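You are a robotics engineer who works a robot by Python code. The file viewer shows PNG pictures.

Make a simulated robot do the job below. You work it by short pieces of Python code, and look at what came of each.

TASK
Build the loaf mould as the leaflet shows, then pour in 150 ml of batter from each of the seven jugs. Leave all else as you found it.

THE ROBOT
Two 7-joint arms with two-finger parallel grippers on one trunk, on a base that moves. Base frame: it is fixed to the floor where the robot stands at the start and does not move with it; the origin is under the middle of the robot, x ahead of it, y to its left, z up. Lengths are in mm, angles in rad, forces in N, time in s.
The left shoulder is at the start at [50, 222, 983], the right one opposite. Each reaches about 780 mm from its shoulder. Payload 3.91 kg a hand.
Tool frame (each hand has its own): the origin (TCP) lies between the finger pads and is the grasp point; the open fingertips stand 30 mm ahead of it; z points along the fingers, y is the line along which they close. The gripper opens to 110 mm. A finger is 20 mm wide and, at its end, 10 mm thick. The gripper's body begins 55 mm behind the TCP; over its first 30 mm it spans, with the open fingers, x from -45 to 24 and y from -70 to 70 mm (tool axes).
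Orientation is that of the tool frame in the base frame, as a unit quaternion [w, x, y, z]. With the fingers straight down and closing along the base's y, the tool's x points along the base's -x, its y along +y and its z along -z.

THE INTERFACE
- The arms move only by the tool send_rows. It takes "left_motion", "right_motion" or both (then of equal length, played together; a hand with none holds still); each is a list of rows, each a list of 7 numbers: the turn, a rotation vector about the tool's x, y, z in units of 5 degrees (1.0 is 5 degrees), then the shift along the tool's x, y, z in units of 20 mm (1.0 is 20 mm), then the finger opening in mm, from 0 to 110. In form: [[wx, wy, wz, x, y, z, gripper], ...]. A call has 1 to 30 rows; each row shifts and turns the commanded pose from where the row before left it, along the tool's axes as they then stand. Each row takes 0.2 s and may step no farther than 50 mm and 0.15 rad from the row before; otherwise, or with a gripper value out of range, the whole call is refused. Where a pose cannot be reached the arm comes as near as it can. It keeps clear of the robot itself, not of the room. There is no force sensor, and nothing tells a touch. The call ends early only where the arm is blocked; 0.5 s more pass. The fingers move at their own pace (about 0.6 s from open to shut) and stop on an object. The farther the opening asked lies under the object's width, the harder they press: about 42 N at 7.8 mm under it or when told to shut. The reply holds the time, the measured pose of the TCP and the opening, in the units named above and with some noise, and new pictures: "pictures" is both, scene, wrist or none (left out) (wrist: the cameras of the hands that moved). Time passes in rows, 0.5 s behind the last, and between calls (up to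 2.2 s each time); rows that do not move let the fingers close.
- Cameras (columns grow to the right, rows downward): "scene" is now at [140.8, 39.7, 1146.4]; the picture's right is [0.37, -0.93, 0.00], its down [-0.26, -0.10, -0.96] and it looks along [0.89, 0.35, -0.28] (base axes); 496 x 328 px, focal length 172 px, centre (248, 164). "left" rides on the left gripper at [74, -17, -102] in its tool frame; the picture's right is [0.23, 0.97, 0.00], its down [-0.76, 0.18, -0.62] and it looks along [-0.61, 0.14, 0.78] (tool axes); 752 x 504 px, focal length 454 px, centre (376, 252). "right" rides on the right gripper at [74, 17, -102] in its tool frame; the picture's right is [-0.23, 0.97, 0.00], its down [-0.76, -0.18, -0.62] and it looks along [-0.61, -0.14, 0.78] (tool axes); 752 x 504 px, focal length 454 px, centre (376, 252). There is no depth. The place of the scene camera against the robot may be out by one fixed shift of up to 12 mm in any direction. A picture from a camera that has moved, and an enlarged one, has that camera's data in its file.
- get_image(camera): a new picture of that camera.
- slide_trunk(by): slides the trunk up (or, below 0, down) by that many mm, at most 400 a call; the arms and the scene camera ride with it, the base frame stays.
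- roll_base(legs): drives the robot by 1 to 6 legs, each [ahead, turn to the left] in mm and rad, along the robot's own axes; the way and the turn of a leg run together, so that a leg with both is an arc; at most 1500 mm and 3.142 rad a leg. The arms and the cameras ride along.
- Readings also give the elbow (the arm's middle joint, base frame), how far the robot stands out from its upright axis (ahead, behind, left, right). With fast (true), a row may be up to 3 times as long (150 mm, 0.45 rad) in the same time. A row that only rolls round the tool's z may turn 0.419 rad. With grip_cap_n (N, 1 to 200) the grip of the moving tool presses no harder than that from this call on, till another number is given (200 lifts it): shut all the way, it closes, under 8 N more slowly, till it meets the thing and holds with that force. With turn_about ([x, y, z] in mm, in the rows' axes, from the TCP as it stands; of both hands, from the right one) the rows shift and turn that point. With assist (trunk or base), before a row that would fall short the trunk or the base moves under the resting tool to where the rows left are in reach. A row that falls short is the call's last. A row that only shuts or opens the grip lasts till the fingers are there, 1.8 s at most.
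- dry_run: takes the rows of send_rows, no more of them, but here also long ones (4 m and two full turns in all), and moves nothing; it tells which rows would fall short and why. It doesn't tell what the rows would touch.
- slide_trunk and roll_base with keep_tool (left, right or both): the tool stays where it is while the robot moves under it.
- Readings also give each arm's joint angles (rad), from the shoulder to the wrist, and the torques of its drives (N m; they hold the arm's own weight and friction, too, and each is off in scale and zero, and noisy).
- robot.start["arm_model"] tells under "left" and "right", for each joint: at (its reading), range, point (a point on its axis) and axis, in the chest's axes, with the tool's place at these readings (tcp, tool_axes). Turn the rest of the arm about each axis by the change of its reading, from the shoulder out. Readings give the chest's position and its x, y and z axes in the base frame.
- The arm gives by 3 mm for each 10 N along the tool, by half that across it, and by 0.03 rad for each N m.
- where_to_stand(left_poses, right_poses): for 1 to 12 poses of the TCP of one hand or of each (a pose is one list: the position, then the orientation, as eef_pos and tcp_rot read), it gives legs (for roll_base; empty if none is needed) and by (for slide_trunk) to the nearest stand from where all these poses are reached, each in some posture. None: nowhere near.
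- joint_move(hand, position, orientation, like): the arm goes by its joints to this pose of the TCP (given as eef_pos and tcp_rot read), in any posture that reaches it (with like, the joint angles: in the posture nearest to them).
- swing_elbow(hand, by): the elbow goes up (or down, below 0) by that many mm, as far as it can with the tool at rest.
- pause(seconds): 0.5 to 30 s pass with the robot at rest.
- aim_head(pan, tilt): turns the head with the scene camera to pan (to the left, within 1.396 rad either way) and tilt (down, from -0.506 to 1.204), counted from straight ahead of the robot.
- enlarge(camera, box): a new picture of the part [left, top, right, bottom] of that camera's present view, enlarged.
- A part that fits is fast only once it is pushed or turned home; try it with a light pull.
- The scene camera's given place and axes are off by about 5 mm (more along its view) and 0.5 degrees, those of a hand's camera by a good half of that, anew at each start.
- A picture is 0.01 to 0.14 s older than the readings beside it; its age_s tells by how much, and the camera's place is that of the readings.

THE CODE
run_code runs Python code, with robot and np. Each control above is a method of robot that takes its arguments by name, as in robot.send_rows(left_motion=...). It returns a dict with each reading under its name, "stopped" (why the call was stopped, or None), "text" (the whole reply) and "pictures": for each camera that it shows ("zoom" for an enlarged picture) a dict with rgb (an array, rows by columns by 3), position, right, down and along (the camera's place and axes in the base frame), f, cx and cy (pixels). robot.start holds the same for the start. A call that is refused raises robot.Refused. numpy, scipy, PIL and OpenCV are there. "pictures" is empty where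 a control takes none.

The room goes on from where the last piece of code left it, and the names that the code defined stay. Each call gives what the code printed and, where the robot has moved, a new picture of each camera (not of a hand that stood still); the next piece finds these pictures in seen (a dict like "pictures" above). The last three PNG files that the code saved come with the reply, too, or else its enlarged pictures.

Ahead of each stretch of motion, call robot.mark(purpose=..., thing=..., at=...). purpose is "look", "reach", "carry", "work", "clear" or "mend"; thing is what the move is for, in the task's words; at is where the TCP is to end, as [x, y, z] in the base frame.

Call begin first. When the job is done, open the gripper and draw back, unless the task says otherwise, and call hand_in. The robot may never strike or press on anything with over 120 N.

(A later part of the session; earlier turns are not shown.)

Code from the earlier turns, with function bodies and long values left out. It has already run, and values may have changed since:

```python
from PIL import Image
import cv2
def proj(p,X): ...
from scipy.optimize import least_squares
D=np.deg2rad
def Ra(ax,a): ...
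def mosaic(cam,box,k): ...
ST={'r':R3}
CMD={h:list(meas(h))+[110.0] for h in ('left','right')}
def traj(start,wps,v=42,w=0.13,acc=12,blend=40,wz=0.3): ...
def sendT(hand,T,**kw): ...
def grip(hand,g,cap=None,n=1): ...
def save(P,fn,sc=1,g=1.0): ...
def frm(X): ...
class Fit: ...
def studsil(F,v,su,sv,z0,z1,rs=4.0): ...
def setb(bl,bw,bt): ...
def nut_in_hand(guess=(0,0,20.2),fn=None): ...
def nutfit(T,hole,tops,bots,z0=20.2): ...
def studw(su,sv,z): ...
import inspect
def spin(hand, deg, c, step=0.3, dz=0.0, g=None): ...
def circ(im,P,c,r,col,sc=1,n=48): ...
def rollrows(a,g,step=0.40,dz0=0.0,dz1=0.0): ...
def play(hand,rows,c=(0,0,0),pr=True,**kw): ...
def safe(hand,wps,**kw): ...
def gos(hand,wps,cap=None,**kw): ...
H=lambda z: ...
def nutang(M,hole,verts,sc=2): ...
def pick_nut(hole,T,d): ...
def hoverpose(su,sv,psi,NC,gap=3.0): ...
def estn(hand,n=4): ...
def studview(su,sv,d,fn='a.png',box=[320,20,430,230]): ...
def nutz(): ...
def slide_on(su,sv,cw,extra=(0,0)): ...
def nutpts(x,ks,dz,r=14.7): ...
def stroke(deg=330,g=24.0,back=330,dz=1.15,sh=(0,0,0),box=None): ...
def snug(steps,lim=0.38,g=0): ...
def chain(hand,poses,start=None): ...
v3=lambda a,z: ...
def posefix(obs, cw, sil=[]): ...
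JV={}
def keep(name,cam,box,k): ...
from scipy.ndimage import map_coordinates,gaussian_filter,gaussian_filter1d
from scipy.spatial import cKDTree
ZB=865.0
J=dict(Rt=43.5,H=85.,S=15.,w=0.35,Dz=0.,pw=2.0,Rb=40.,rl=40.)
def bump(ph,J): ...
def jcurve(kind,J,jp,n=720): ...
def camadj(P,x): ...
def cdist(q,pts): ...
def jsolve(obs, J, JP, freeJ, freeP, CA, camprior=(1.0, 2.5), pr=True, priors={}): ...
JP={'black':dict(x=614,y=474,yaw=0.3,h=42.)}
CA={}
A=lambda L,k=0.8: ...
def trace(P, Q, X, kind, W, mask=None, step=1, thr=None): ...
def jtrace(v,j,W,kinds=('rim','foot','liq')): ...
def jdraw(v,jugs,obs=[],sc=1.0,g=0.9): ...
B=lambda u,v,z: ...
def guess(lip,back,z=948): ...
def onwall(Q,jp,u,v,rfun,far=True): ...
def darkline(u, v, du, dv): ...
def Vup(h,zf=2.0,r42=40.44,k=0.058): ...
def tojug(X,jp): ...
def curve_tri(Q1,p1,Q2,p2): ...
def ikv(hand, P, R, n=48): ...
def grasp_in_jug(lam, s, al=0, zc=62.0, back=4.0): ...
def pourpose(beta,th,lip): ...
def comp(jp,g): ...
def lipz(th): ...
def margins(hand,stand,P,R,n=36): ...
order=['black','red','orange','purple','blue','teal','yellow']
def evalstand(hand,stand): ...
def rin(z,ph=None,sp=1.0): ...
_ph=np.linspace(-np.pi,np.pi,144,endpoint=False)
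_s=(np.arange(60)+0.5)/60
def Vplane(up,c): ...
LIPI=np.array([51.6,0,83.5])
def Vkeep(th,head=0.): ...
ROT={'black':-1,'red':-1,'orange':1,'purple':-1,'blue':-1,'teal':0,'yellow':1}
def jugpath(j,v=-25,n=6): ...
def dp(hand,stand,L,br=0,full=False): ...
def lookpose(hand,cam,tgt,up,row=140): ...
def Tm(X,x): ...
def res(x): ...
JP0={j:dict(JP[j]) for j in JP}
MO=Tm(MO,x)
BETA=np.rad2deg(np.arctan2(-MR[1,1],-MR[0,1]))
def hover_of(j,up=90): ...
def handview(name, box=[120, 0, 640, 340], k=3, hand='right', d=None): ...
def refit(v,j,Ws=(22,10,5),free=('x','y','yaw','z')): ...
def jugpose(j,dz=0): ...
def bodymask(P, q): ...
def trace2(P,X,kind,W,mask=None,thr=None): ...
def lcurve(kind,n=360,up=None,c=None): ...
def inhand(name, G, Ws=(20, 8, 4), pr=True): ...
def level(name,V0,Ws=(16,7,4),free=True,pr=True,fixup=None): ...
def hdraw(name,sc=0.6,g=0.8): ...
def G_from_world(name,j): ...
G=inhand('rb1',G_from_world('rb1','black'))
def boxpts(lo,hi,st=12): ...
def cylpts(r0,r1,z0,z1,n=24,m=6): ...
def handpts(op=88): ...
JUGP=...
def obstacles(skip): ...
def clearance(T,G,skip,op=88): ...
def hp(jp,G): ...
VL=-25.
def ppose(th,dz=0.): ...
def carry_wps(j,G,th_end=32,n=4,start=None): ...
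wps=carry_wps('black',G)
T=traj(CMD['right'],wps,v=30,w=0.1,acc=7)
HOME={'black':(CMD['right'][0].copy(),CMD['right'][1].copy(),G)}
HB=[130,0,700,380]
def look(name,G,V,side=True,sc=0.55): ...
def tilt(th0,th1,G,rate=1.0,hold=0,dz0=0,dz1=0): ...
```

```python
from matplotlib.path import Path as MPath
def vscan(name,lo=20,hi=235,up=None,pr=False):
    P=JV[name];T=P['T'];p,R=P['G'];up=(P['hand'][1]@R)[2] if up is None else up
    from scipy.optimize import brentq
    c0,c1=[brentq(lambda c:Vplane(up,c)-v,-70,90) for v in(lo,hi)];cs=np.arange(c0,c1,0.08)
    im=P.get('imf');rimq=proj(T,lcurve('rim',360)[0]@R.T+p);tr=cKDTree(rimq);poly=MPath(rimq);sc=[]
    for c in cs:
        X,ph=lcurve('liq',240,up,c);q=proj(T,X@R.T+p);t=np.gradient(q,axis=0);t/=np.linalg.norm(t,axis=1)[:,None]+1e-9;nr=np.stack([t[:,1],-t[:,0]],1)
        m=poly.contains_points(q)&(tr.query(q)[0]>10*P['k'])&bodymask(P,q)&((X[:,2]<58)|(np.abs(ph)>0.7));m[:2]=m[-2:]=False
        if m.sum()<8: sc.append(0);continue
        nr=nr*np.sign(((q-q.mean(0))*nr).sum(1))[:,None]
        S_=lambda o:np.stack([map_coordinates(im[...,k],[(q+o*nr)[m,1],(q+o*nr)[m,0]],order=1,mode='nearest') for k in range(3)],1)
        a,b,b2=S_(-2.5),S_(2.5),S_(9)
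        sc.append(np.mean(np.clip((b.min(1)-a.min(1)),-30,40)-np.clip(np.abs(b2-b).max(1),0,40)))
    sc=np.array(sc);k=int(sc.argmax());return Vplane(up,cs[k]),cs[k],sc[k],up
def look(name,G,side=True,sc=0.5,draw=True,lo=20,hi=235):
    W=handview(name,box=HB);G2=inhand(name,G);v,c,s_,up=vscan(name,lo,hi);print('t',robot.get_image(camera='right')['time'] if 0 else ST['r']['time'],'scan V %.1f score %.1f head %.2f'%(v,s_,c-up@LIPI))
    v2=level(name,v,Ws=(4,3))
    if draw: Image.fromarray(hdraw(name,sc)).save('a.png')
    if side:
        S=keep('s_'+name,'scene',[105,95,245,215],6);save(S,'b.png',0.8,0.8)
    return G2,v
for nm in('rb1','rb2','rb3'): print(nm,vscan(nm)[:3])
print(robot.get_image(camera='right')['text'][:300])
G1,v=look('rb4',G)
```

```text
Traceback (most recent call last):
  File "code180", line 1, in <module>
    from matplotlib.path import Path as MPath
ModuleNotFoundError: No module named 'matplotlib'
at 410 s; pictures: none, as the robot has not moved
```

```python
def vscan(name,lo=20,hi=235,up=None,pr=False):
    P=JV[name];T=P['T'];p,R=P['G'];up=(P['hand'][1]@R)[2] if up is None else up
    from scipy.optimize import brentq
    c0,c1=[brentq(lambda c:Vplane(up,c)-v,-70,90) for v in(lo,hi)];cs=np.arange(c0,c1,0.08)
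    im=P.get('imf');rimq=proj(T,lcurve('rim',360)[0]@R.T+p);tr=cKDTree(rimq);sc=[]
    mk=np.zeros(im.shape[:2],np.uint8);cv2.fillPoly(mk,[rimq.round().astype(np.int32)],1)
    for c in cs:
        X,ph=lcurve('liq',240,up,c);q=proj(T,X@R.T+p);t=np.gradient(q,axis=0);t/=np.linalg.norm(t,axis=1)[:,None]+1e-9;nr=np.stack([t[:,1],-t[:,0]],1)
        m=(map_coordinates(mk,[q[:,1],q[:,0]],order=0)>0)&(tr.query(q)[0]>10*P['k'])&bodymask(P,q)&((X[:,2]<58)|(np.abs(ph)>0.7));m[:2]=m[-2:]=False
        if m.sum()<8: sc.append(0);continue
        nr=nr*np.sign(((q-q.mean(0))*nr).sum(1))[:,None]
        S_=lambda o:np.stack([map_coordinates(im[...,k],[(q+o*nr)[m,1],(q+o*nr)[m,0]],order=1,mode='nearest') for k in range(3)],1)
        a,b,b2=S_(-2.5),S_(2.5),S_(9)
        sc.append(np.mean(np.clip((b.min(1)-a.min(1)),-30,40)-np.clip(np.abs(b2-b).max(1),0,40)))
    sc=np.array(sc);k=int(sc.argmax());return Vplane(up,cs[k]),cs[k],sc[k],up
def look(name,G,side=True,sc=0.5,draw=True,lo=20,hi=235):
    W=handview(name,box=HB);G2=inhand(name,G);v,c,s_,up=vscan(name,lo,hi);print('scan V %.1f score %.1f head %.2f'%(v,s_,c-up@LIPI))
    v2=level(name,v,Ws=(4,3))
    if draw: Image.fromarray(hdraw(name,sc)).save('a.png')
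    if side:
        S=keep('s_'+name,'scene',[105,95,245,215],6);save(S,'b.png',0.8,0.8)
    return G2,v
for nm in('rb1','rb2','rb3'): print(nm,vscan(nm)[:3])
print(robot.get_image(camera='right')['text'][:300])
G1,v=look('rb4',G)
```

```text
rb1 (217.7559632481604, np.float64(44.24157561614623), np.float32(37.875072))
rb2 (218.24936412064332, np.float64(37.29628793087094), np.float32(34.461018))
rb3 (193.53775233567444, np.float64(24.55855547209099), np.float32(19.657207))
taken
rim centre in tool [ -2.65  -0.34 -23.73] slip(mrad) [-0.54 -3.75  0.05] sd [0.35 0.31] n [77, 62] med 0.13
tilt 49.73 side 0.05
scan V 193.5 score 19.6 head 9.96
V 193.7 ml surface tilt 49.66 side -0.22 h at axis 38.05 head at lip 9.91 n 82 med 0.91
at 410 s; pictures: a.png, b.png
```

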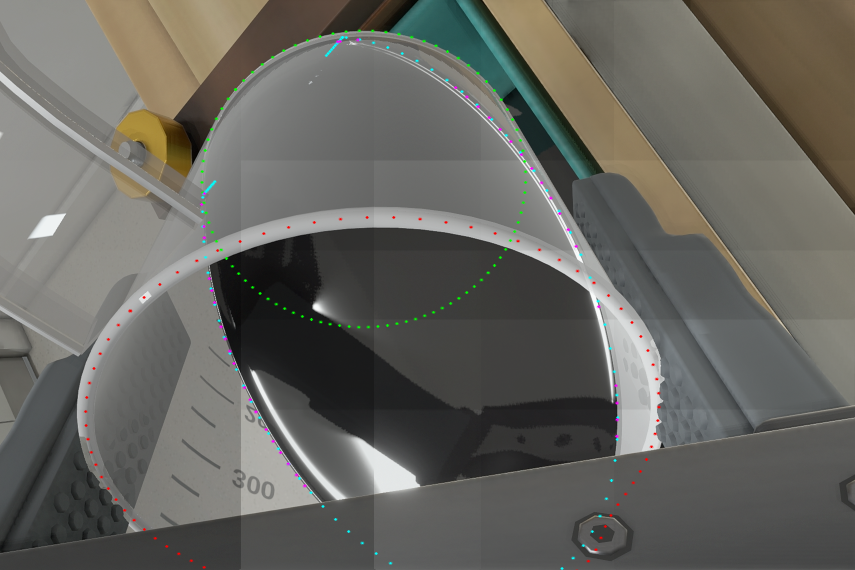

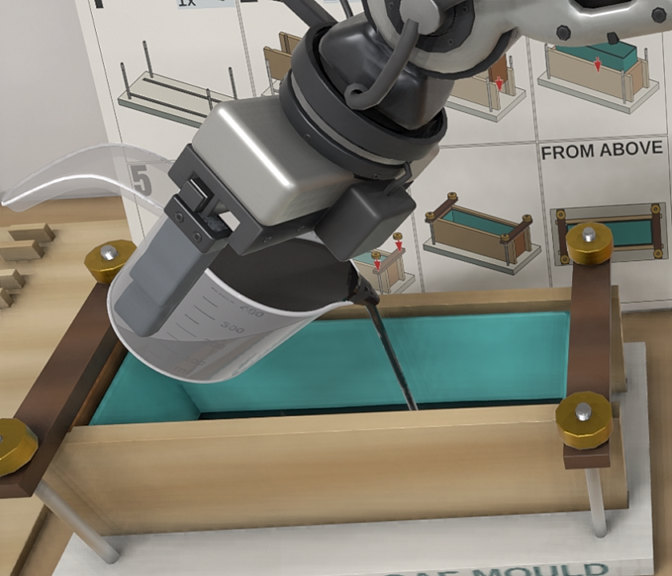

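```python
FL=[]
def logflow(name,j):
    P=JV[name];up=(P['hand'][1]@P['G'][1])[2];th=np.rad2deg(np.arctan2(-up[0],up[2]));u,c,_=P['liq'];FL.append((j,P['t'],th,P['V'],c-u@LIPI))
logflow('rb3','black')
for i in range(3):
    ST['r']=r=robot.pause(seconds=0.8);print('time',r['time'])
    G1,v=look('rb%d'%(5+i),G,side=i==2,draw=i==2,lo=100,hi=200);logflow('rb%d'%(5+i),'black')
print(np.array([x[1:] for x in FL]))
```

```text
time 410.9
rim centre in tool [ -2.62  -0.33 -23.83] slip(mrad) [-0.5  -4.32  0.05] sd [0.02 0.25] n [74, 62] med 0.12
tilt 49.69 side 0.04
scan V 180.7 score 21.7 head 8.22
V 180.2 ml surface tilt 49.74 side -0.10 h at axis 35.28 head at lip 8.22 n 71 med 0.49
time 411.7
rim centre in tool [ -2.66  -0.35 -23.72] slip(mrad) [-0.61 -4.14  0.05] sd [0.47 0.24] n [76, 62] med 0.1
tilt 49.70 side 0.05
scan V 174.1 score 20.1 head 7.35
V 174.2 ml surface tilt 49.55 side -0.18 h at axis 34.06 head at lip 7.19 n 74 med 1.03
time 412.5
rim centre in tool [ -2.64  -0.35 -23.74] slip(mrad) [-0.69 -4.41  0.05] sd [0.47 0.3 ] n [74, 62] med 0.09
tilt 49.69 side 0.05
scan V 169.9 score 19.6 head 6.77
V 169.8 ml surface tilt 49.62 side -0.15 h at axis 33.14 head at lip 6.67 n 65 med 0.63
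[[409.9   49.73 144.99   4.09]
 [410.9   49.69 180.25   8.22]
 [411.7   49.7  174.16   7.19]
 [412.5   49.69 169.77   6.67]]
at 412 s; pictures: scene, a.png, b.png
```

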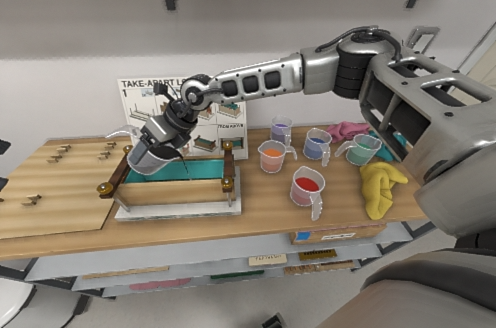

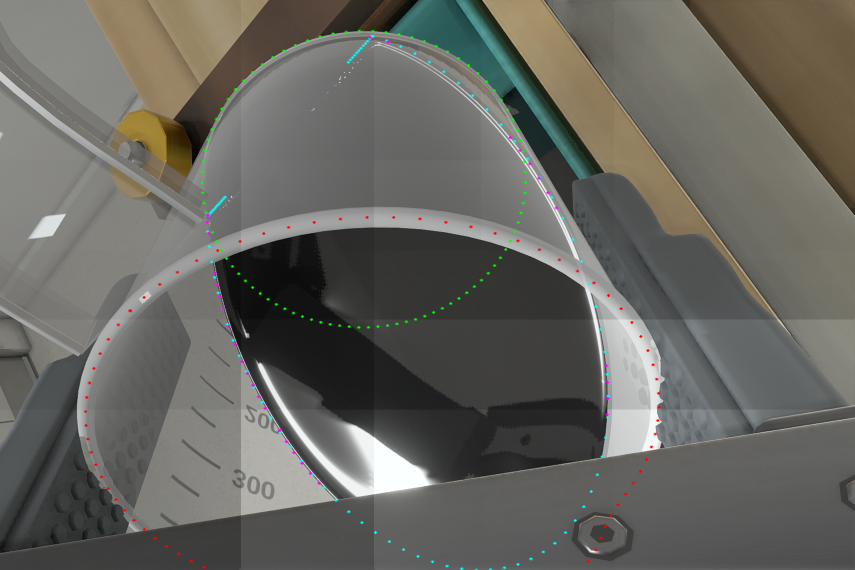

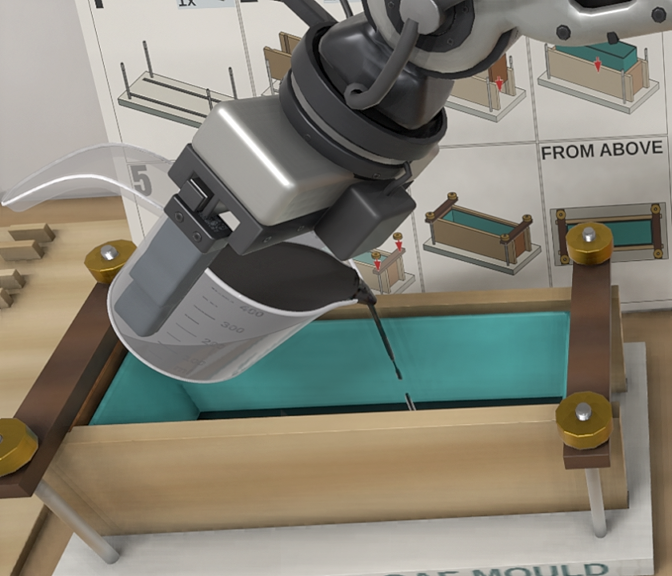

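```python
from scipy.interpolate import RectBivariateSpline
_th=np.arange(25,86,3.);_hd=np.arange(-14,19,2.);_Vt=np.array([[Vkeep(t,h) for h in _hd] for t in _th]);VT=RectBivariateSpline(_th,_hd,_Vt)
_hh=np.linspace(-14,18,129)
def headof(V,th): return float(np.interp(V,VT(np.clip(th,25,85),_hh)[0],_hh))
QP=dict(k=13.0,n=3.3,h0=0.0,b=0.0)
def Qof(h,th,QP): return QP['k']*(max(h-QP['h0'],0)/(9-QP['h0']))**QP['n']*np.exp(QP['b']*(th-50)/20)
def simulate(V,ts,ths,t0,t1,QP=QP,dt=0.04):
    # ts,ths: commanded tilt over time; the arm follows 0.25 s late
    tt=np.arange(t0,t1+dt/2,dt);th=np.interp(tt-0.25,ts,ths);out=[V];hs=[]
    for a in th[:-1]:
        h=headof(V,a);V-=Qof(h,a,QP)*dt;out.append(V);hs.append(h)
    return tt,np.array(out),np.array(hs+hs[-1:])
FL[0]=('black',409.9,49.73,193.6,9.93)
tt,Vs,hs=simulate(216.4,[406.1,409.5],[31.95,49.7],406.1,412.5);print([round(np.interp(t-0.07,tt,Vs),1) for t in(409.9,410.9,411.7,412.5)],hs.max())
tt,Vs,hs=simulate(169.8,[412.5,413.1,418.5],[49.7,53,63.7],412.5,419);print(Vs[::12].round(),hs[::12].round(1))
```

```text
[np.float64(198.9), np.float64(183.1), np.float64(175.9), np.float64(170.8)] 10.856642129602063
[170. 167. 161. 154. 147. 140. 133. 126. 119. 112. 106. 100.  93.  87.] [6.8 7.8 9.4 9.4 9.4 9.4 9.3 9.3 9.2 9.1 9.1 9.  8.9 8.8]
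at 412 s; pictures: none, as the robot has not moved
```

```python
TH={'black':[(406.1,32.0)]+[(406.1+0.2*(i+1),32+18*(i+1)/17) for i in range(17)]}
def tiltseq(j,G,ths,dzs=None):
    t0=ST['r']['time'];dzs=[0]*len(ths) if dzs is None else dzs
    r=sendT('right',[hp(ppose(t,dz),G)+(0,) for t,dz in zip(ths,dzs)]);t1=r['time'];ts=t1-0.4-0.2*np.arange(len(ths))[::-1]
    TH[j]+=[(ts[0]-0.2,TH[j][-1][1])]+list(zip(ts,ths));print('start lag',round(ts[0]-0.2-t0,2));return r
robot.mark(purpose='work',thing='black batter into the mould',at=[float(v) for v in hp(ppose(64),G)[0]])
tiltseq('black',G,[51.1,52.2,53.2]+list(53.2+0.39*np.arange(1,23)))
G1,v=look('rb8',G,lo=60,hi=150);logflow('rb8','black')
```

```text
t 417.6 right pos [ 680.   766.  1055.9] err [ 1.26 -1.03  1.79] roterr(mrad) [-2.81 -0.62  2.17] psi 39.6 grip 86.2 chest z 1233.0 stopped None
   q [1.518, 0.574, -1.742, 1.632, -1.26, 0.405, 0.159] tau [12.68, 0.32, 6.77, 1.38, 0.22, -1.07, -0.18] elbow [617.1, 333.1, 1216.3]
start lag -0.3
rim centre in tool [ -2.55  -0.2  -24.32] slip(mrad) [ -8.22 -13.07   0.76] sd [0.   0.51] n [85, 45] med 0.4
tilt 60.81 side 0.08
scan V 99.7 score 9.4 head 8.07
V 97.8 ml surface tilt 60.49 side -0.05 h at axis 7.46 head at lip 7.44 n 95 med 0.49
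at 418 s; pictures: scene, right, a.png, b.png
```

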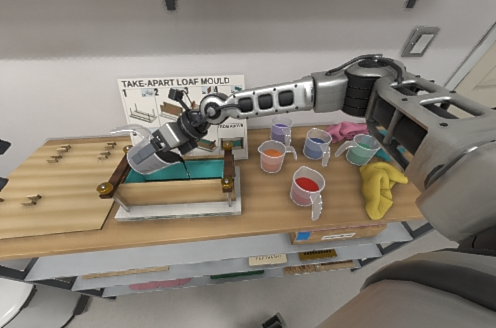

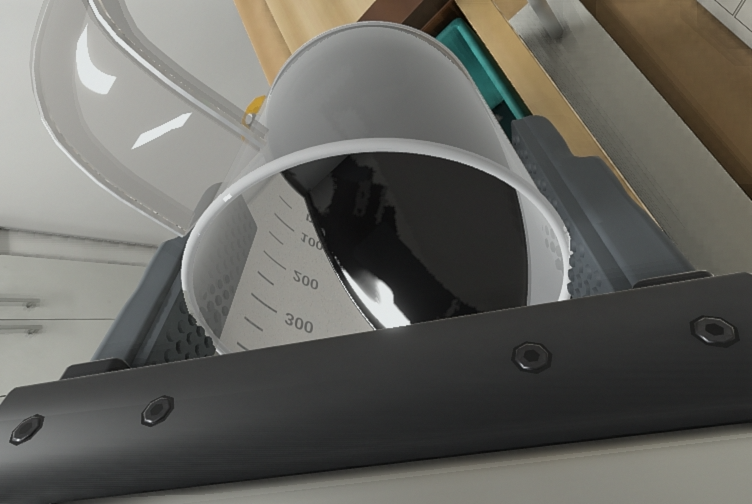

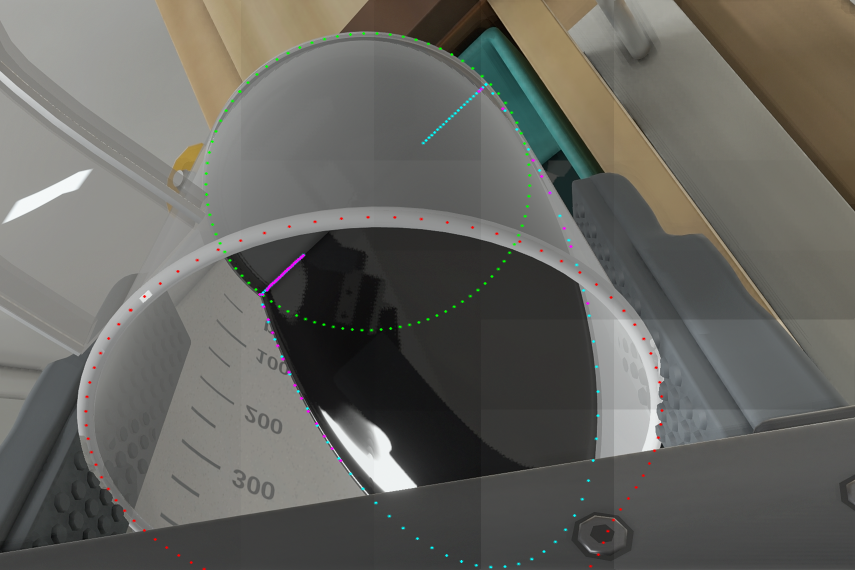

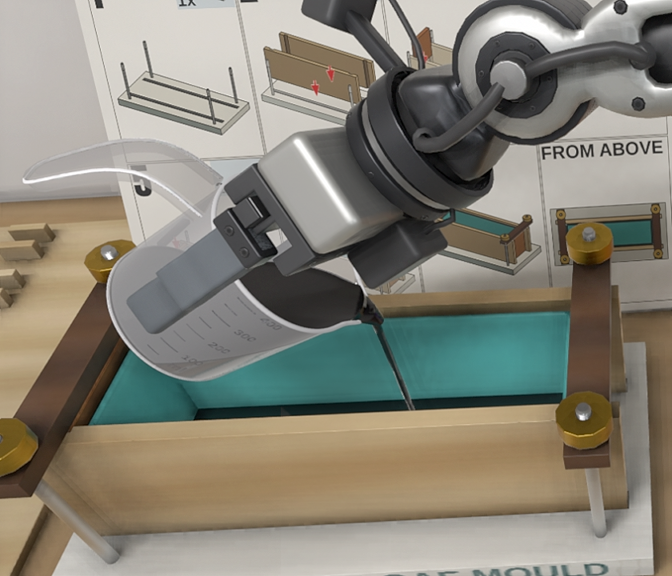

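```python
im=hdraw('rb8',1.0,0.7);Image.fromarray(im[380:1050,380:1300]).resize((1380,1005),Image.LANCZOS).save('a.png')
print(level('rb8',99,Ws=(4,3),free=False))
```

```text
V 98.7 ml surface tilt 60.81 side 0.08 h at axis 7.36 head at lip 7.91 n 89 med 0.67
98.74729189105167
at 418 s; pictures: a.png
```

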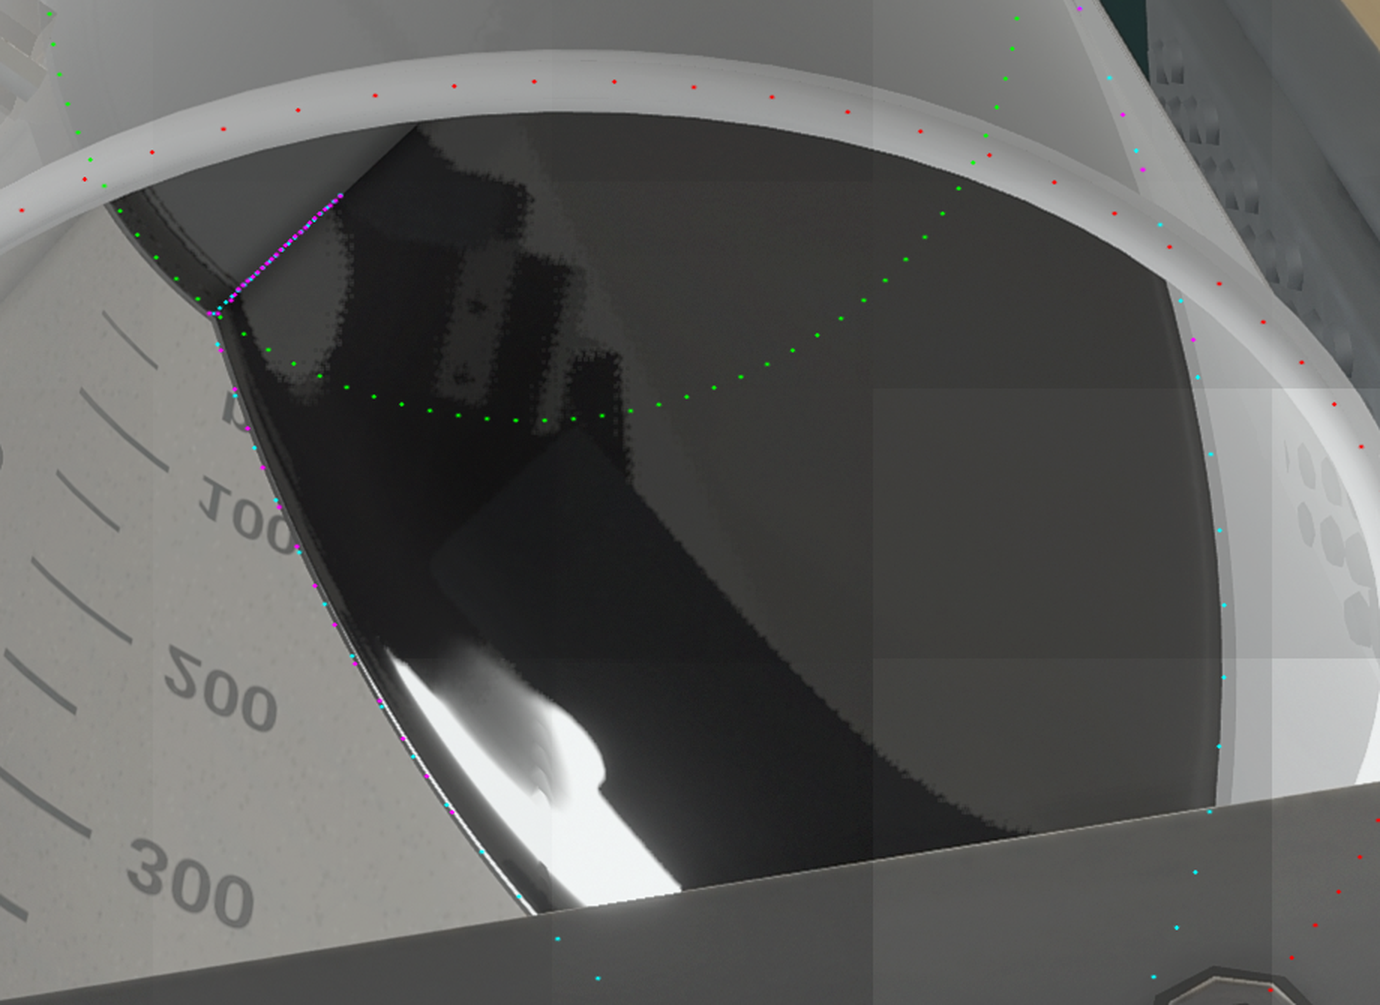

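```python
P=JV['rb8'];p,R=P['G'];T=P['T'];Qj=dict(f=T['f'],cx=T['cx'],cy=T['cy'],position=R.T@(T['position']-p),right=R.T@T['right'],down=R.T@T['down'],along=R.T@T['along'])
img=P['rgb'].astype(float).mean(2)
for off in(0.0,0.6,1.2):
    hs_=[onwall(Qj,dict(x=0,y=0,z=0,yaw=0),*darkline((u+.5)/1.5-.5+380,(v+.5)/1.5-.5+380,1.2,1),lambda z:rin(z)+off) for u,v in((130,342),(124,434),(88,502),(82,604),(41,684),(45,802))]
    print(off,[(round(h,1),round(a),round(Vplane([0,0,1],h),1)) for h,a in hs_])
logflow('rb8','black');FL.pop(-2)
TH['black']=[(406.1,31.95),(406.3,31.95),(409.7,49.7),(412.5,49.7),(413.1,52.8),(417.5,60.8)]
def flowfit(free=('k','n','b')):
    def res(x):
        Q_=dict(QP);Q_.update(zip(free,x));out=[]
        for j in TH:
            ts,ths=np.array(TH[j]).T;D_=[f_ for f_ in FL if f_[0]==j];tt,Vs,_=simulate(216.4,ts,ths,ts[0],max(f_[1] for f_ in D_),Q_,0.05)
            out+=[np.interp(f_[1]-0.07,tt,Vs)-f_[3] for f_ in D_]
        return np.array(out)
    f=least_squares(res,[QP[k] for k in free],diff_step=1e-3);QP.update(zip(free,f.x));print(QP,f.fun)
QP['b']=0.01;flowfit()
```

```text
0.0 [(np.float64(12.3), -104, 49.5), (np.float64(22.5), -101, 101.8), (np.float64(32.4), -104, 154.2), (np.float64(42.0), -101, 205.3), (np.float64(51.4), -104, 256.5), (np.float64(60.4), -100, 306.4)]
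0.6 [(np.float64(11.4), -103, 44.6), (np.float64(21.6), -101, 97.6), (np.float64(31.6), -103, 150.1), (np.float64(41.2), -101, 201.5), (np.float64(50.7), -103, 253.1), (np.float64(59.8), -99, 303.2)]
1.2 [(np.float64(10.4), -103, 39.9), (np.float64(20.8), -100, 93.1), (np.float64(30.8), -103, 145.6), (np.float64(40.5), -100, 197.6), (np.float64(50.0), -102, 249.2), (np.float64(59.2), -99, 300.1)]
{'k': np.float64(30.824758672809615), 'n': np.float64(11.47666559031021), 'h0': 0.0, 'b': np.float64(2.100798119726275)} [ 1.31 -3.38 -0.33  2.24  0.23]
at 418 s; pictures: none, as the robot has not moved
```

```python
JP['y2']=dict(JP0['yellow'])
for W_ in(10,5,3):
    obs=jtrace('ly','y2',W_);jsolve(obs,J,JP,[],['x','y','z','yaw','h'] if JP['y2'].setdefault('z',ZB) else 0,CA,camprior=None,pr=W_==3)
im=jdraw('ly',['y2'],obs,sc=3.5,g=0.8);Image.fromarray(im[420:1520,200:1300]).save('a.png')
```

```text
y2.x 594.347(0.14)  y2.y -87.951(0.71)  y2.z 866.579(0.22)  y2.yaw 3.128(0.02)  y2.h 44.145(0.13)
rms 0.2880805450565116
at 418 s; pictures: a.png
```

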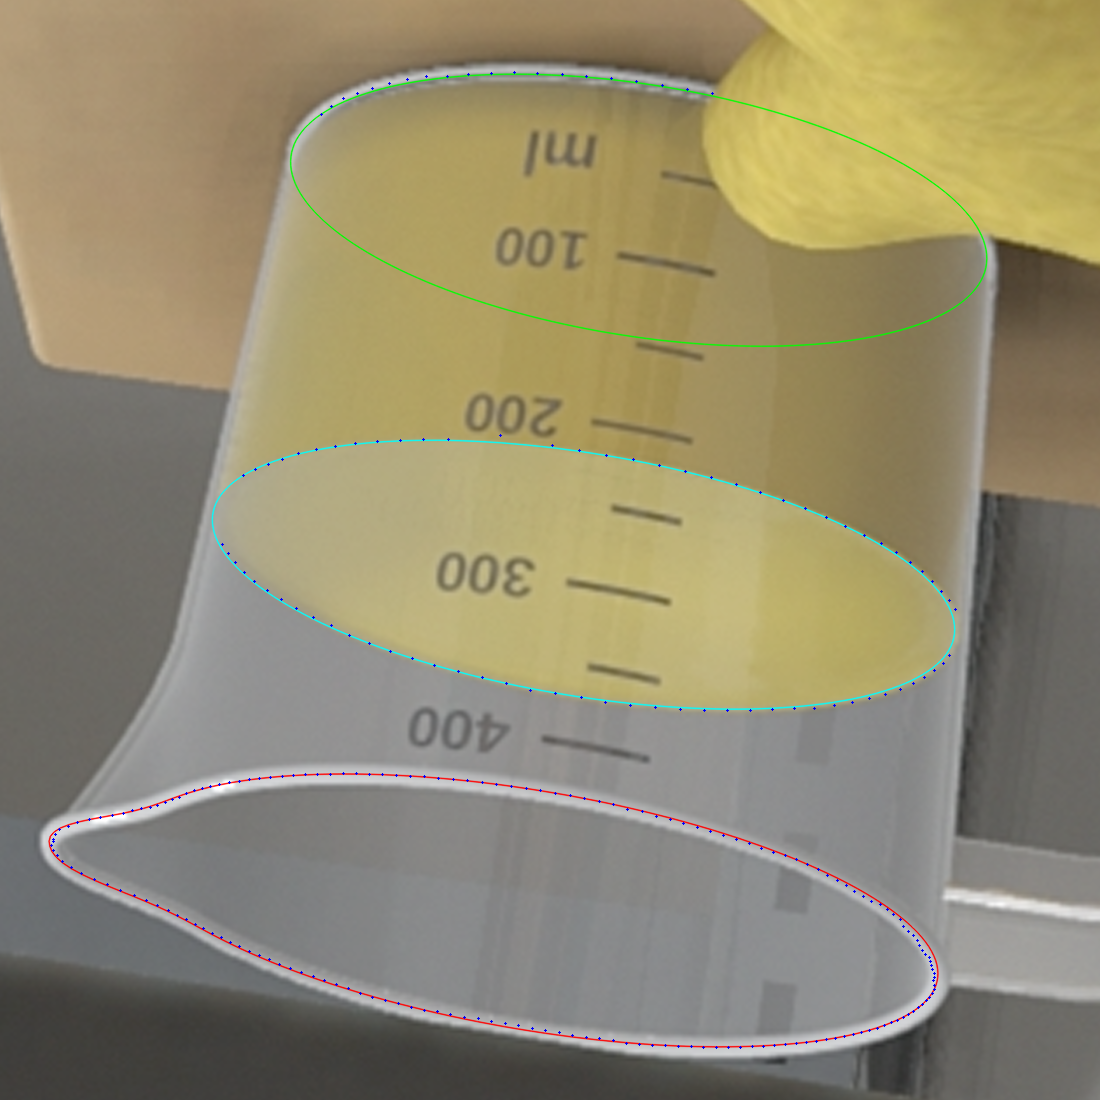

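```python
pts=[(688,179),(666,264),(669,351),(642,431),(646,515),(618,592),(624,673),(596,749)];Vm=np.arange(50,401,50)
for ro in(lambda z:39.6+0.052*z,lambda z:40.4+0.052*z):
    hm=np.array([onwall(JV['ly'],JP['y2'],(u+200+.5)/3.5-.5,(v+420+.5)/3.5-.5,ro,far=False)[0] for u,v in pts]);print(hm,np.diff(hm),[round(Vplane([0,0,1],h),1) for h in hm])
    def Vf(h,x): r0=x[0]+x[1]*(x[2]-44);r1=x[0]+x[1]*(h-44);return np.pi*(h-x[2])*(r0*r0+r0*r1+r1*r1)/3000
    f=least_squares(lambda x:Vf(hm,x)-Vm,[41.5,0.05,2]);print(f.x,f.fun,'V(44.1)',Vf(44.1,f.x))
```

```text
Traceback (most recent call last):
  File "code188", line 3, in <module>
    hm=np.array([onwall(JV['ly'],JP['y2'],(u+200+.5)/3.5-.5,(v+420+.5)/3.5-.5,ro,far=False)[0] for u,v in pts]);print(hm,np.diff(hm),[round(Vplane([0,0,1],h),1) for h in hm])
                 ~~~~~~^^^^^^^^^^^^^^^^^^^^^^^^^^^^^^^^^^^^^^^^^^^^^^^^^^^^^^^^^^^^^^^^^^^^
  File "code157", line 3, in onwall
    g=np.linalg.norm(X[:,:2]-c,axis=1)-rfun(X[:,2]-jp.get('z',ZB));i=np.where(g[:-1]*g[1:]<0)[0];i=i[-1] if far else i[0]
                                                                                                                     ~^^^
IndexError: index 0 is out of bounds for axis 0 with size 0
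at 418 s; pictures: none, as the robot has not moved
```

```python
exec(inspect.getsource(onwall).replace("np.linspace(50,900,8501)","np.linspace(50,1300,12501)"))
for ro in(lambda z:39.6+0.052*z,lambda z:40.4+0.052*z):
    hm=np.array([onwall(JV['ly'],JP['y2'],(u+200+.5)/3.5-.5,(v+420+.5)/3.5-.5,ro,far=False)[0] for u,v in pts]);print(hm,np.diff(hm),[round(Vplane([0,0,1],h),1) for h in hm])
    def Vf(h,x): r0=x[0]+x[1]*(x[2]-44);r1=x[0]+x[1]*(h-44);return np.pi*(h-x[2])*(r0*r0+r0*r1+r1*r1)/3000
    f=least_squares(lambda x:Vf(hm,x)-Vm,[41.5,0.05,2]);print(np.round(f.x,3).tolist(),f.fun,'V(44.1)',Vf(44.1,f.x))
```

```text
[11.62 21.83 31.62 41.21 50.48 59.61 68.35 77.23] [10.21  9.78  9.59  9.26  9.13  8.74  8.88] [46.3, 98.5, 150.2, 201.4, 251.7, 302.5, 351.5, 403.4]
[41.214, 0.056, 1.269] [-0.26  0.27  0.06  0.21 -0.12  0.08 -0.71  0.47] V(44.1) 215.5552603007745
[11.94 22.15 31.92 41.51 50.77 59.89 68.62 77.49] [10.2   9.78  9.59  9.26  9.12  8.73  8.87] [47.7, 100.5, 151.6, 203.0, 253.3, 303.7, 353.5, 404.9]
[41.215, 0.056, 1.6] [-0.26  0.27  0.06  0.2  -0.12  0.08 -0.7   0.47] V(44.1) 213.980003094266
at 418 s; pictures: none, as the robot has not moved
```

```python
J.update(r44=41.21,kk=0.056,zf=1.45,k=0.056)
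_z=np.linspace(1.45,83.5,165);_dz=_z[1]-_z[0];_z=(_z[1:]+_z[:-1])/2
_Z,_PH,_S=np.meshgrid(_z,_ph,_s,indexing='ij');_Rr=rin(_Z,_PH);_X=(_Rr*_S*np.cos(_PH)).ravel().astype(np.float32);_Y=(_Rr*_S*np.sin(_PH)).ravel().astype(np.float32);_ZZ=_Z.ravel().astype(np.float32);_dV=((_Rr**2*_S*(1/60)*(2*np.pi/144)*_dz).ravel()/1000).astype(np.float32)
def Vplane(up,c):
    u=np.float32(up);return float(_dV@np.clip((np.float32(c)-(_X*u[0]+_Y*u[1]+_ZZ*u[2]))*np.float32(1.25)+np.float32(0.5),0,1))
_Vt=np.array([[Vkeep(t,h) for h in _hd] for t in _th]);VT=RectBivariateSpline(_th,_hd,_Vt)
FL=[]
for nm in('rb1','rb2','rb3','rb5','rb6','rb7','rb8'):
    v=vscan(nm,60,235)[0];v2=level(nm,v,Ws=(4,3),free=False,pr=False);v3_=level(nm,v,Ws=(4,3),pr=False);print(nm,round(v,1),round(v2,1),round(v3_,1))
    if nm not in('rb1','rb2'): logflow(nm,'black')
print(np.array([x[1:] for x in FL]))
```

```text
rb1 215.1 213.2 214.5
rb2 215.4 215.5 214.6
rb3 184.8 185.9 186.8
rb5 172.1 173.7 174.4
rb6 165.6 166.9 167.6
rb7 162.7 163.0 163.7
rb8 98.6 98.9 98.6
[[409.9   49.73 186.81   8.47]
 [410.9   49.69 174.37   6.77]
 [411.7   49.7  167.57   6.07]
 [412.5   49.69 163.71   5.48]
 [417.6   60.81  98.55   7.79]]
at 418 s; pictures: none, as the robot has not moved
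```

```python
QP=dict(k=20.0,n=3.0,h0=0.0,b=0.0)
def simulate(V,ts,ths,t0,t1,Q_=None,dt=0.04):
    Q_=Q_ or QP;tt=np.arange(t0,t1+dt/2,dt);th=np.interp(tt-0.25,ts,ths);out=[V];hs=[]
    for a in th[:-1]:
        h=headof(V,a);V-=Qof(h,a,Q_)*dt;out.append(V);hs.append(h)
    return tt,np.array(out),np.array(hs+hs[-1:])
V00=214.7
def flowfit(free=('k','n')):
    def res(x):
        Q_=dict(QP);Q_.update(zip(free,x));out=[]
        for j in TH:
            ts,ths=np.array(TH[j]).T;D_=[f_ for f_ in FL if f_[0]==j]
            if not D_: continue
            tt,Vs,_=simulate(V00,ts,ths,ts[0],max(f_[1] for f_ in D_),Q_,0.05);out+=[np.interp(f_[1]-0.07,tt,Vs)-f_[3] for f_ in D_]
        return np.array(out)
    f=least_squares(res,[QP[k] for k in free],diff_step=1e-3);QP.update(zip(free,f.x));print({k:round(float(v),2) for k,v in QP.items()},f.fun)
TH['black']=[(406.1,31.95),(409.5,49.7),(412.5,49.7),(413.1,52.8),(417.5,60.8)]
flowfit()
tt,Vs,hs=simulate(98.6,[417.6,418.8],[60.8,63.2],417.6,421);print(Vs[::5].round(),hs[::5].round(1))
```

```text
{'k': 28.01, 'n': 5.45, 'h0': 0.0, 'b': 0.0} [ 0.92 -2.02 -0.07  0.69  0.63]
[99. 96. 94. 92. 90. 87. 85. 83. 81. 79. 78. 76. 75. 75. 74. 73. 73. 72.] [8.  7.6 7.5 7.6 7.6 7.6 7.6 7.6 7.4 7.1 6.8 6.6 6.4 6.3 6.2 6.  5.9 5.8]
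at 418 s; pictures: none, as the robot has not moved
```

```python
def tiltseq(j,G,ths,dzs=None,off=0.):
    t0=ST['r']['time'];dzs=[0]*len(ths) if dzs is None else dzs
    r=sendT('right',[hp(ppose(t,dz),G)+(0,) for t,dz in zip(ths,dzs)]);ts=t0+0.05+0.2*(np.arange(len(ths))+1)
    TH[j]+=[(t0+0.05,TH[j][-1][1])]+list(zip(ts,np.array(ths)+off));print('tail',round(r['time']-ts[-1],2));return r
th=53.2+0.39*22
robot.mark(purpose='work',thing='black batter into the mould',at=[float(v) for v in hp(ppose(65),G)[0]])
tiltseq('black',G,list(th+0.4*np.arange(1,8)),off=-1.0);th+=2.8
G1,v=look('rb9',G1,lo=50,hi=120);logflow('rb9','black');flowfit()
```

```text
t 419.3 right pos [ 678.7  763.1 1053.1] err [ 0.04 -2.2   0.65] roterr(mrad) [ 1.39 -3.89 -1.45] psi 37.2 grip 86.2 chest z 1233.0 stopped None
   q [1.471, 0.6, -1.71, 1.649, -1.248, 0.365, 0.103] tau [12.69, 0.16, 6.7, 1.5, 0.24, -1.07, -0.16] elbow [615.7, 323.3, 1205.6]
tail 0.25
rim centre in tool [ -2.58  -0.23 -24.28] slip(mrad) [ 0.03 -0.8  -0.08] sd [0.61 0.4 ] n [81, 44] med 0.39
tilt 63.79 side 0.22
scan V 77.3 score 10.4 head 7.34
V 77.0 ml surface tilt 63.35 side 0.13 h at axis -4.02 head at lip 6.86 n 54 med 0.28
{'k': 27.63, 'n': 4.92, 'h0': 0.0, 'b': 0.0} [ 1.19 -2.39 -0.85 -0.35 -0.03  3.07]
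at 419 s; pictures: scene, right, a.png, b.png
```

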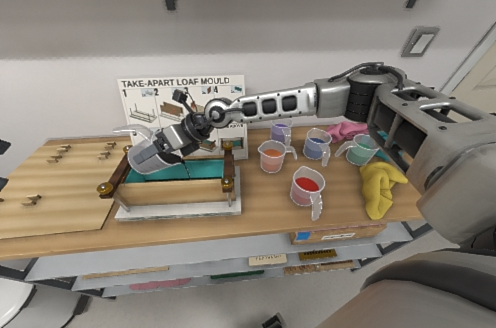

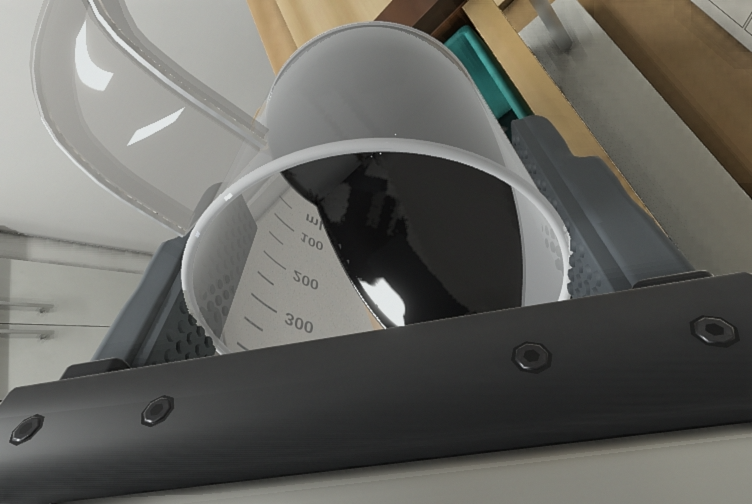

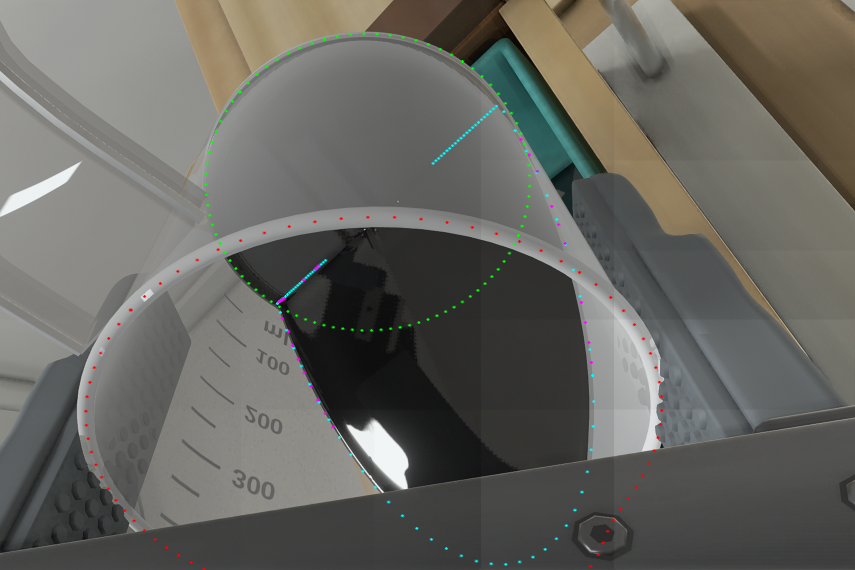

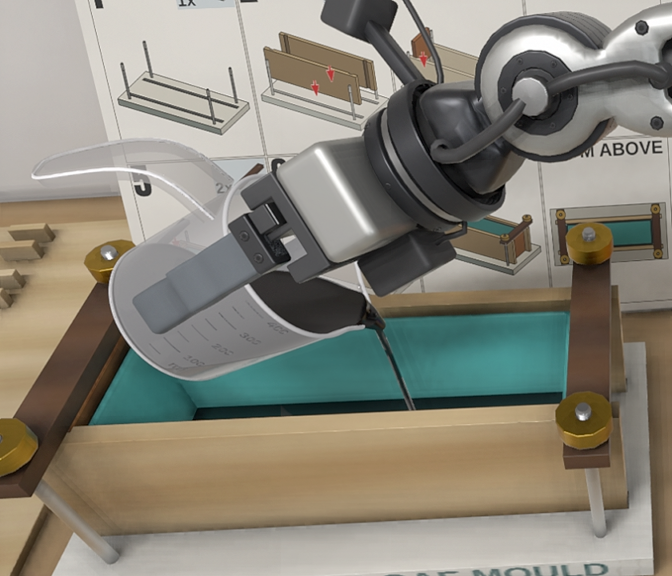

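```python
back=[th]*9+[th-1.5,th-4.5,th-8.5,th-13,th-18,th-23,th-28,th-33,th-38,th-43,th-47,th-50,th-52]
dzs=[0]*9+list(np.linspace(0,1,13)**2*28)
ts=419.35+0.2*np.arange(len(back)+1);tt,Vs,hs=simulate(77.0,ts,[63.7]+[b-0.9 for b in back],419.23,424);print(Vs[::10].round(1))
T=[hp(ppose(t,dz),G) for t,dz in zip(back,dzs)];print(chain('right',T[9:]),clearance(T,G,'black').min(0))
robot.mark(purpose='work',thing='black batter into the mould',at=[float(v) for v in T[-1][0]])
tiltseq('black',G,back,dzs,off=-0.9)
G1,v=look('rb10',G1,lo=40,hi=100)
```

```text
[77.  73.9 71.8 70.1 68.8 67.7 67.  67.  67.  67.  67.  67. ]
every row is in reach [23.05 25.21]
t 424.2 right pos [ 678.8  776.4 1086.2] err [-0.39 -0.24  1.49] roterr(mrad) [ 1.51 -0.67 -0.71] psi 55.0 grip 86.1 chest z 1233.0 stopped None
   q [1.84, 0.07, -1.888, 1.107, -1.117, 1.307, 0.335] tau [14.58, 0.91, 4.55, -1.34, 0.01, -0.26, -0.07] elbow [595.0, 477.5, 1305.5]
tail 0.45
rim centre in tool [ -2.48  -0.33 -24.19] slip(mrad) [ 7.62  6.88 -0.66] sd [0.48 0.  ] n [83, 62] med 0.18
tilt 12.25 side -0.11
scan V 65.6 score 25.0 head -56.01
V 64.6 ml surface tilt 12.14 side 0.18 h at axis 14.77 head at lip -56.33 n 184 med 0.87
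at 424 s; pictures: scene, right, a.png, b.png
```

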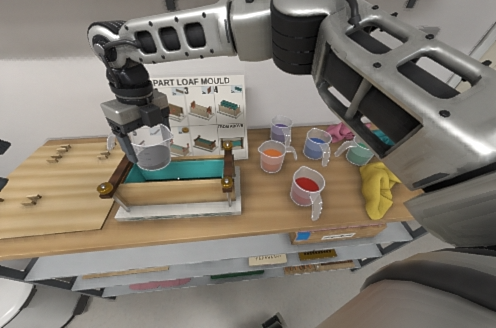

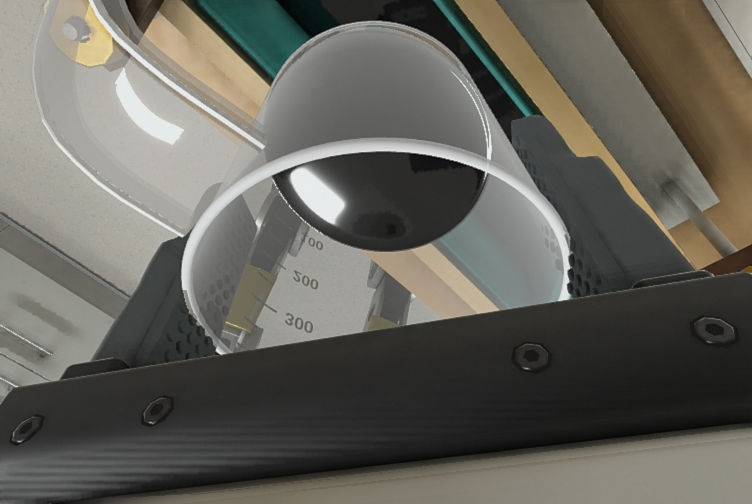

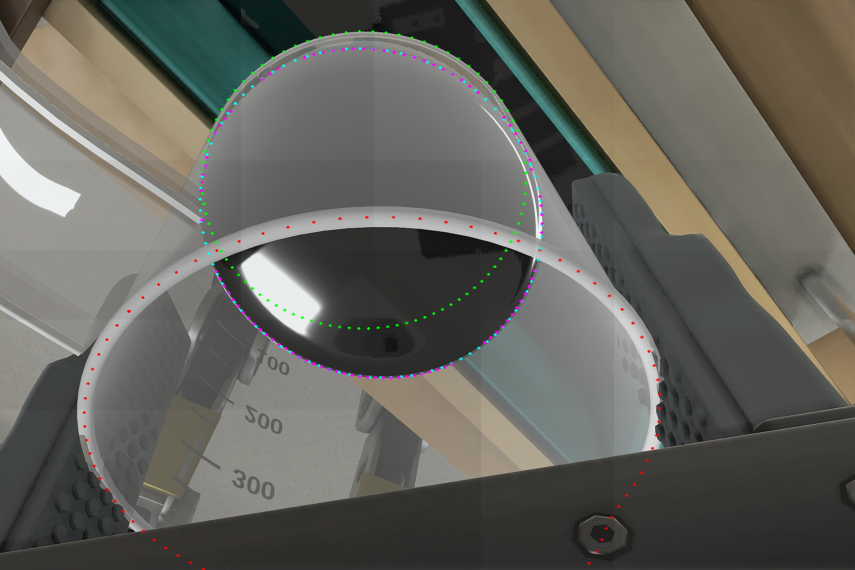

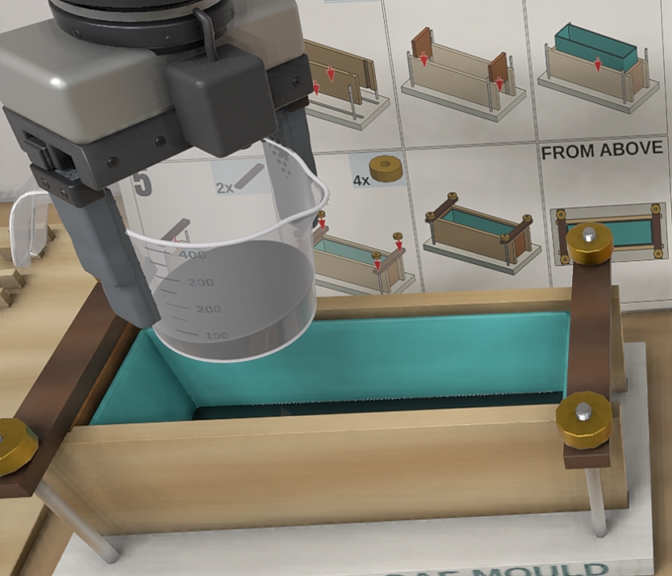

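```python
RES={'black':(214.7,65.0)}
def return_wps(j,G,n=4):
    ph,Rh,G0=HOME[j];W_=carry_wps(j,G,start=(ph,Rh,0));jp=(ph+Rh@G0[0],Rh@G0[1]);pe,Re=hp(jp,G)
    top=W_[0][0]
    return [(w[0],w[1],0,None,40) for w in W_[1:n][::-1]]+[(np.array([pe[0],pe[1],top[2]]),Re,0,None,50),(pe+[0,0,22],Re,0,None,10),(pe+[0,0,-0.3],Re,0,7)]
def putback(j,G,op=100):
    wps=return_wps(j,G);T=traj(CMD['right'],wps,v=32,w=0.11,acc=7);c=clearance(T,G,j);print('clear',c.min(0),c[:-8].min(0))
    assert c[:-8].min()>10
    robot.mark(purpose='carry',thing=j+' jug',at=[float(v) for v in wps[-1][0]])
    gos('right',wps,v=32,w=0.11,acc=7)
    W=handview('r_'+j+'_down',box=HB);G2=inhand('r_'+j+'_down',G);hp_,hR=W['hand'];print('jug foot at',hp_+hR@G2[0],'home',jugpose(j)[0])
    v=vscan('r_'+j+'_down',40,100)[0];print('V scan',round(v,1));level('r_'+j+'_down',v,Ws=(4,3))
putback('black',G1)
save(mosaic('scene',[240,140,340,230],6),'b.png',1,0.8)
```

```text
clear [11.55 18.08] [49.89 22.21]
26 rows
t 429.8 right pos [629.2 475.1 921.2] err [-2.02 -0.05  0.98] roterr(mrad) [ 0.87  0.11 -3.18] psi 144.8 grip 86.1 chest z 1234.6 stopped None
   q [1.688, 0.92, -2.173, 2.058, -1.834, 1.134, -0.986] tau [8.57, -0.53, 4.16, 0.85, 0.09, -0.26, -0.18] elbow [581.9, 231.5, 1247.1]
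rim centre in tool [ -2.51  -0.32 -24.21] slip(mrad) [-0.28 -1.55  0.03] sd [0.43 0.27] n [87, 62] med 0.07
tilt 0.12 side 0.12
jug foot at [629.83 474.61 862.48] home [631.58 475.26 862.64]
V scan 63.7
V 62.4 ml surface tilt -0.22 side -0.05 h at axis 14.39 head at lip -69.31 n 200 med 0.41
at 430 s; pictures: scene, right, b.png
```

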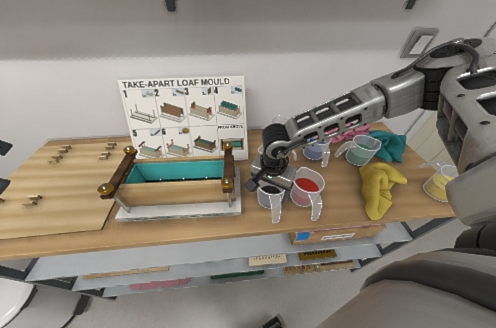

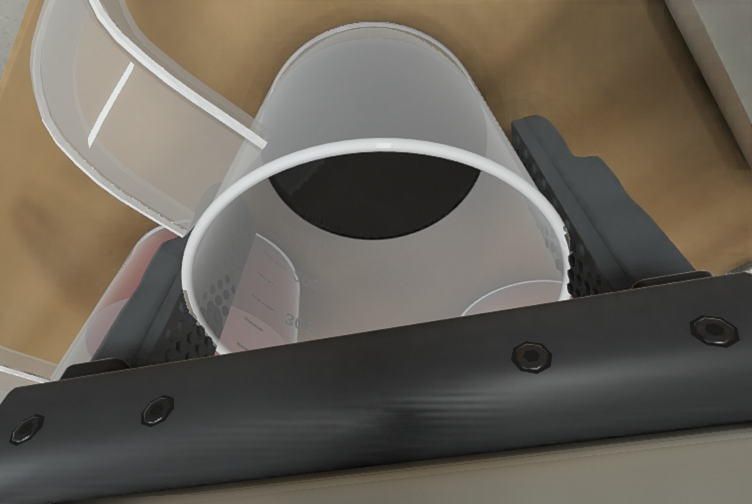

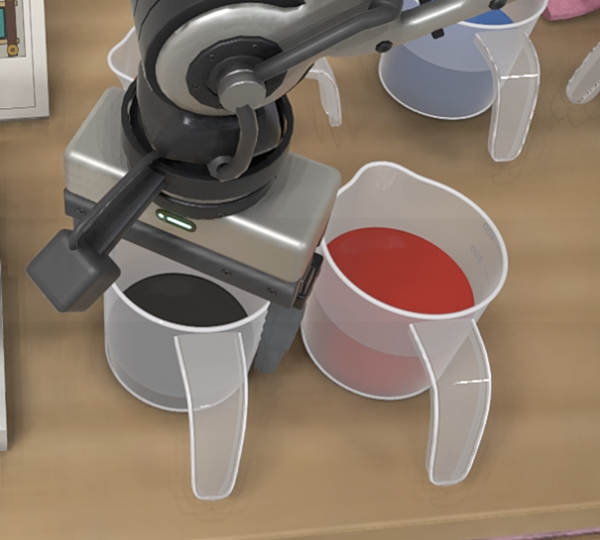

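```python
RES={'black':(214.8,63.1)};DZ=-2.4
for j in order: JP[j].setdefault('z',ZB+DZ)
JP['black']['x'],JP['black']['y']=629.8,474.6
def next_jug(jprev,j,op=100,via=None,up=90):
    p,R,g=CMD['right'];ph,Rh=hover_of(j,up)
    wps=[(np.array([p[0],p[1],1008.]),R,op,None,25)]+(via or [])+[(ph,Rh,op)]
    T=traj([p,R,op],wps,v=36,w=0.13,acc=9);c=clearance(T,None,None,op)[:,0];print('clear',c.round())
    assert safe('right',wps,v=36,w=0.13,acc=9)
    robot.mark(purpose='clear',thing=jprev+' jug',at=[float(v) for v in wps[0][0]])
    grip('right',op)
    robot.mark(purpose='reach',thing=j+' jug',at=[float(v) for v in hover_of(j,0)[0]])
    gos('right',wps,v=36,w=0.13,acc=9)
    W=handview('rh_'+j);JP[j]['h']=44.1;old=dict(JP[j]);obs=refit('rh_'+j,j);print('moved',[round(float(JP[j][k]-old[k]),2) for k in('x','y','z','yaw')])
    Image.fromarray(jdraw('rh_'+j,[j],obs,sc=0.5)).save('a.png')
next_jug('black','red')
```

```text
clear [ 5.  5.  5. 24. 31. 31. 33. 38. 42. 36. 33. 33. 33. 34. 34.]
t 430.4 right pos [629.2 475.2 921.2] err [-2.02  0.05  0.98] roterr(mrad) [ 0.87  0.11 -3.18] psi 144.8 grip 100.5 chest z 1234.6 stopped None
   q [1.688, 0.92, -2.173, 2.058, -1.834, 1.134, -0.986] tau [9.06, -0.25, 4.25, 1.28, -0.01, -0.11, -0.16] elbow [581.9, 231.5, 1247.1]
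15 rows
t 433.7 right pos [ 624.   366.6 1008.1] err [-1.51 -0.31 -2.28] roterr(mrad) [ 4.94 -2.76  0.86] psi -148.4 grip 100.5 chest z 1233.5 stopped None
   q [1.953, 1.442, -2.107, 2.196, -1.623, 1.41, -2.601] tau [5.43, -3.58, 4.52, 0.67, 0.07, -0.03, -0.13] elbow [474.5, 122.9, 1248.2]
red.x 625.675(0.13)  red.y 363.523(0.22)  red.yaw -0.083(0.01)  red.z 862.064(0.29)
rms 1.1988638577927744
moved [0.17, -3.39, -0.32, -0.07]
at 434 s; pictures: scene, right, a.png
```

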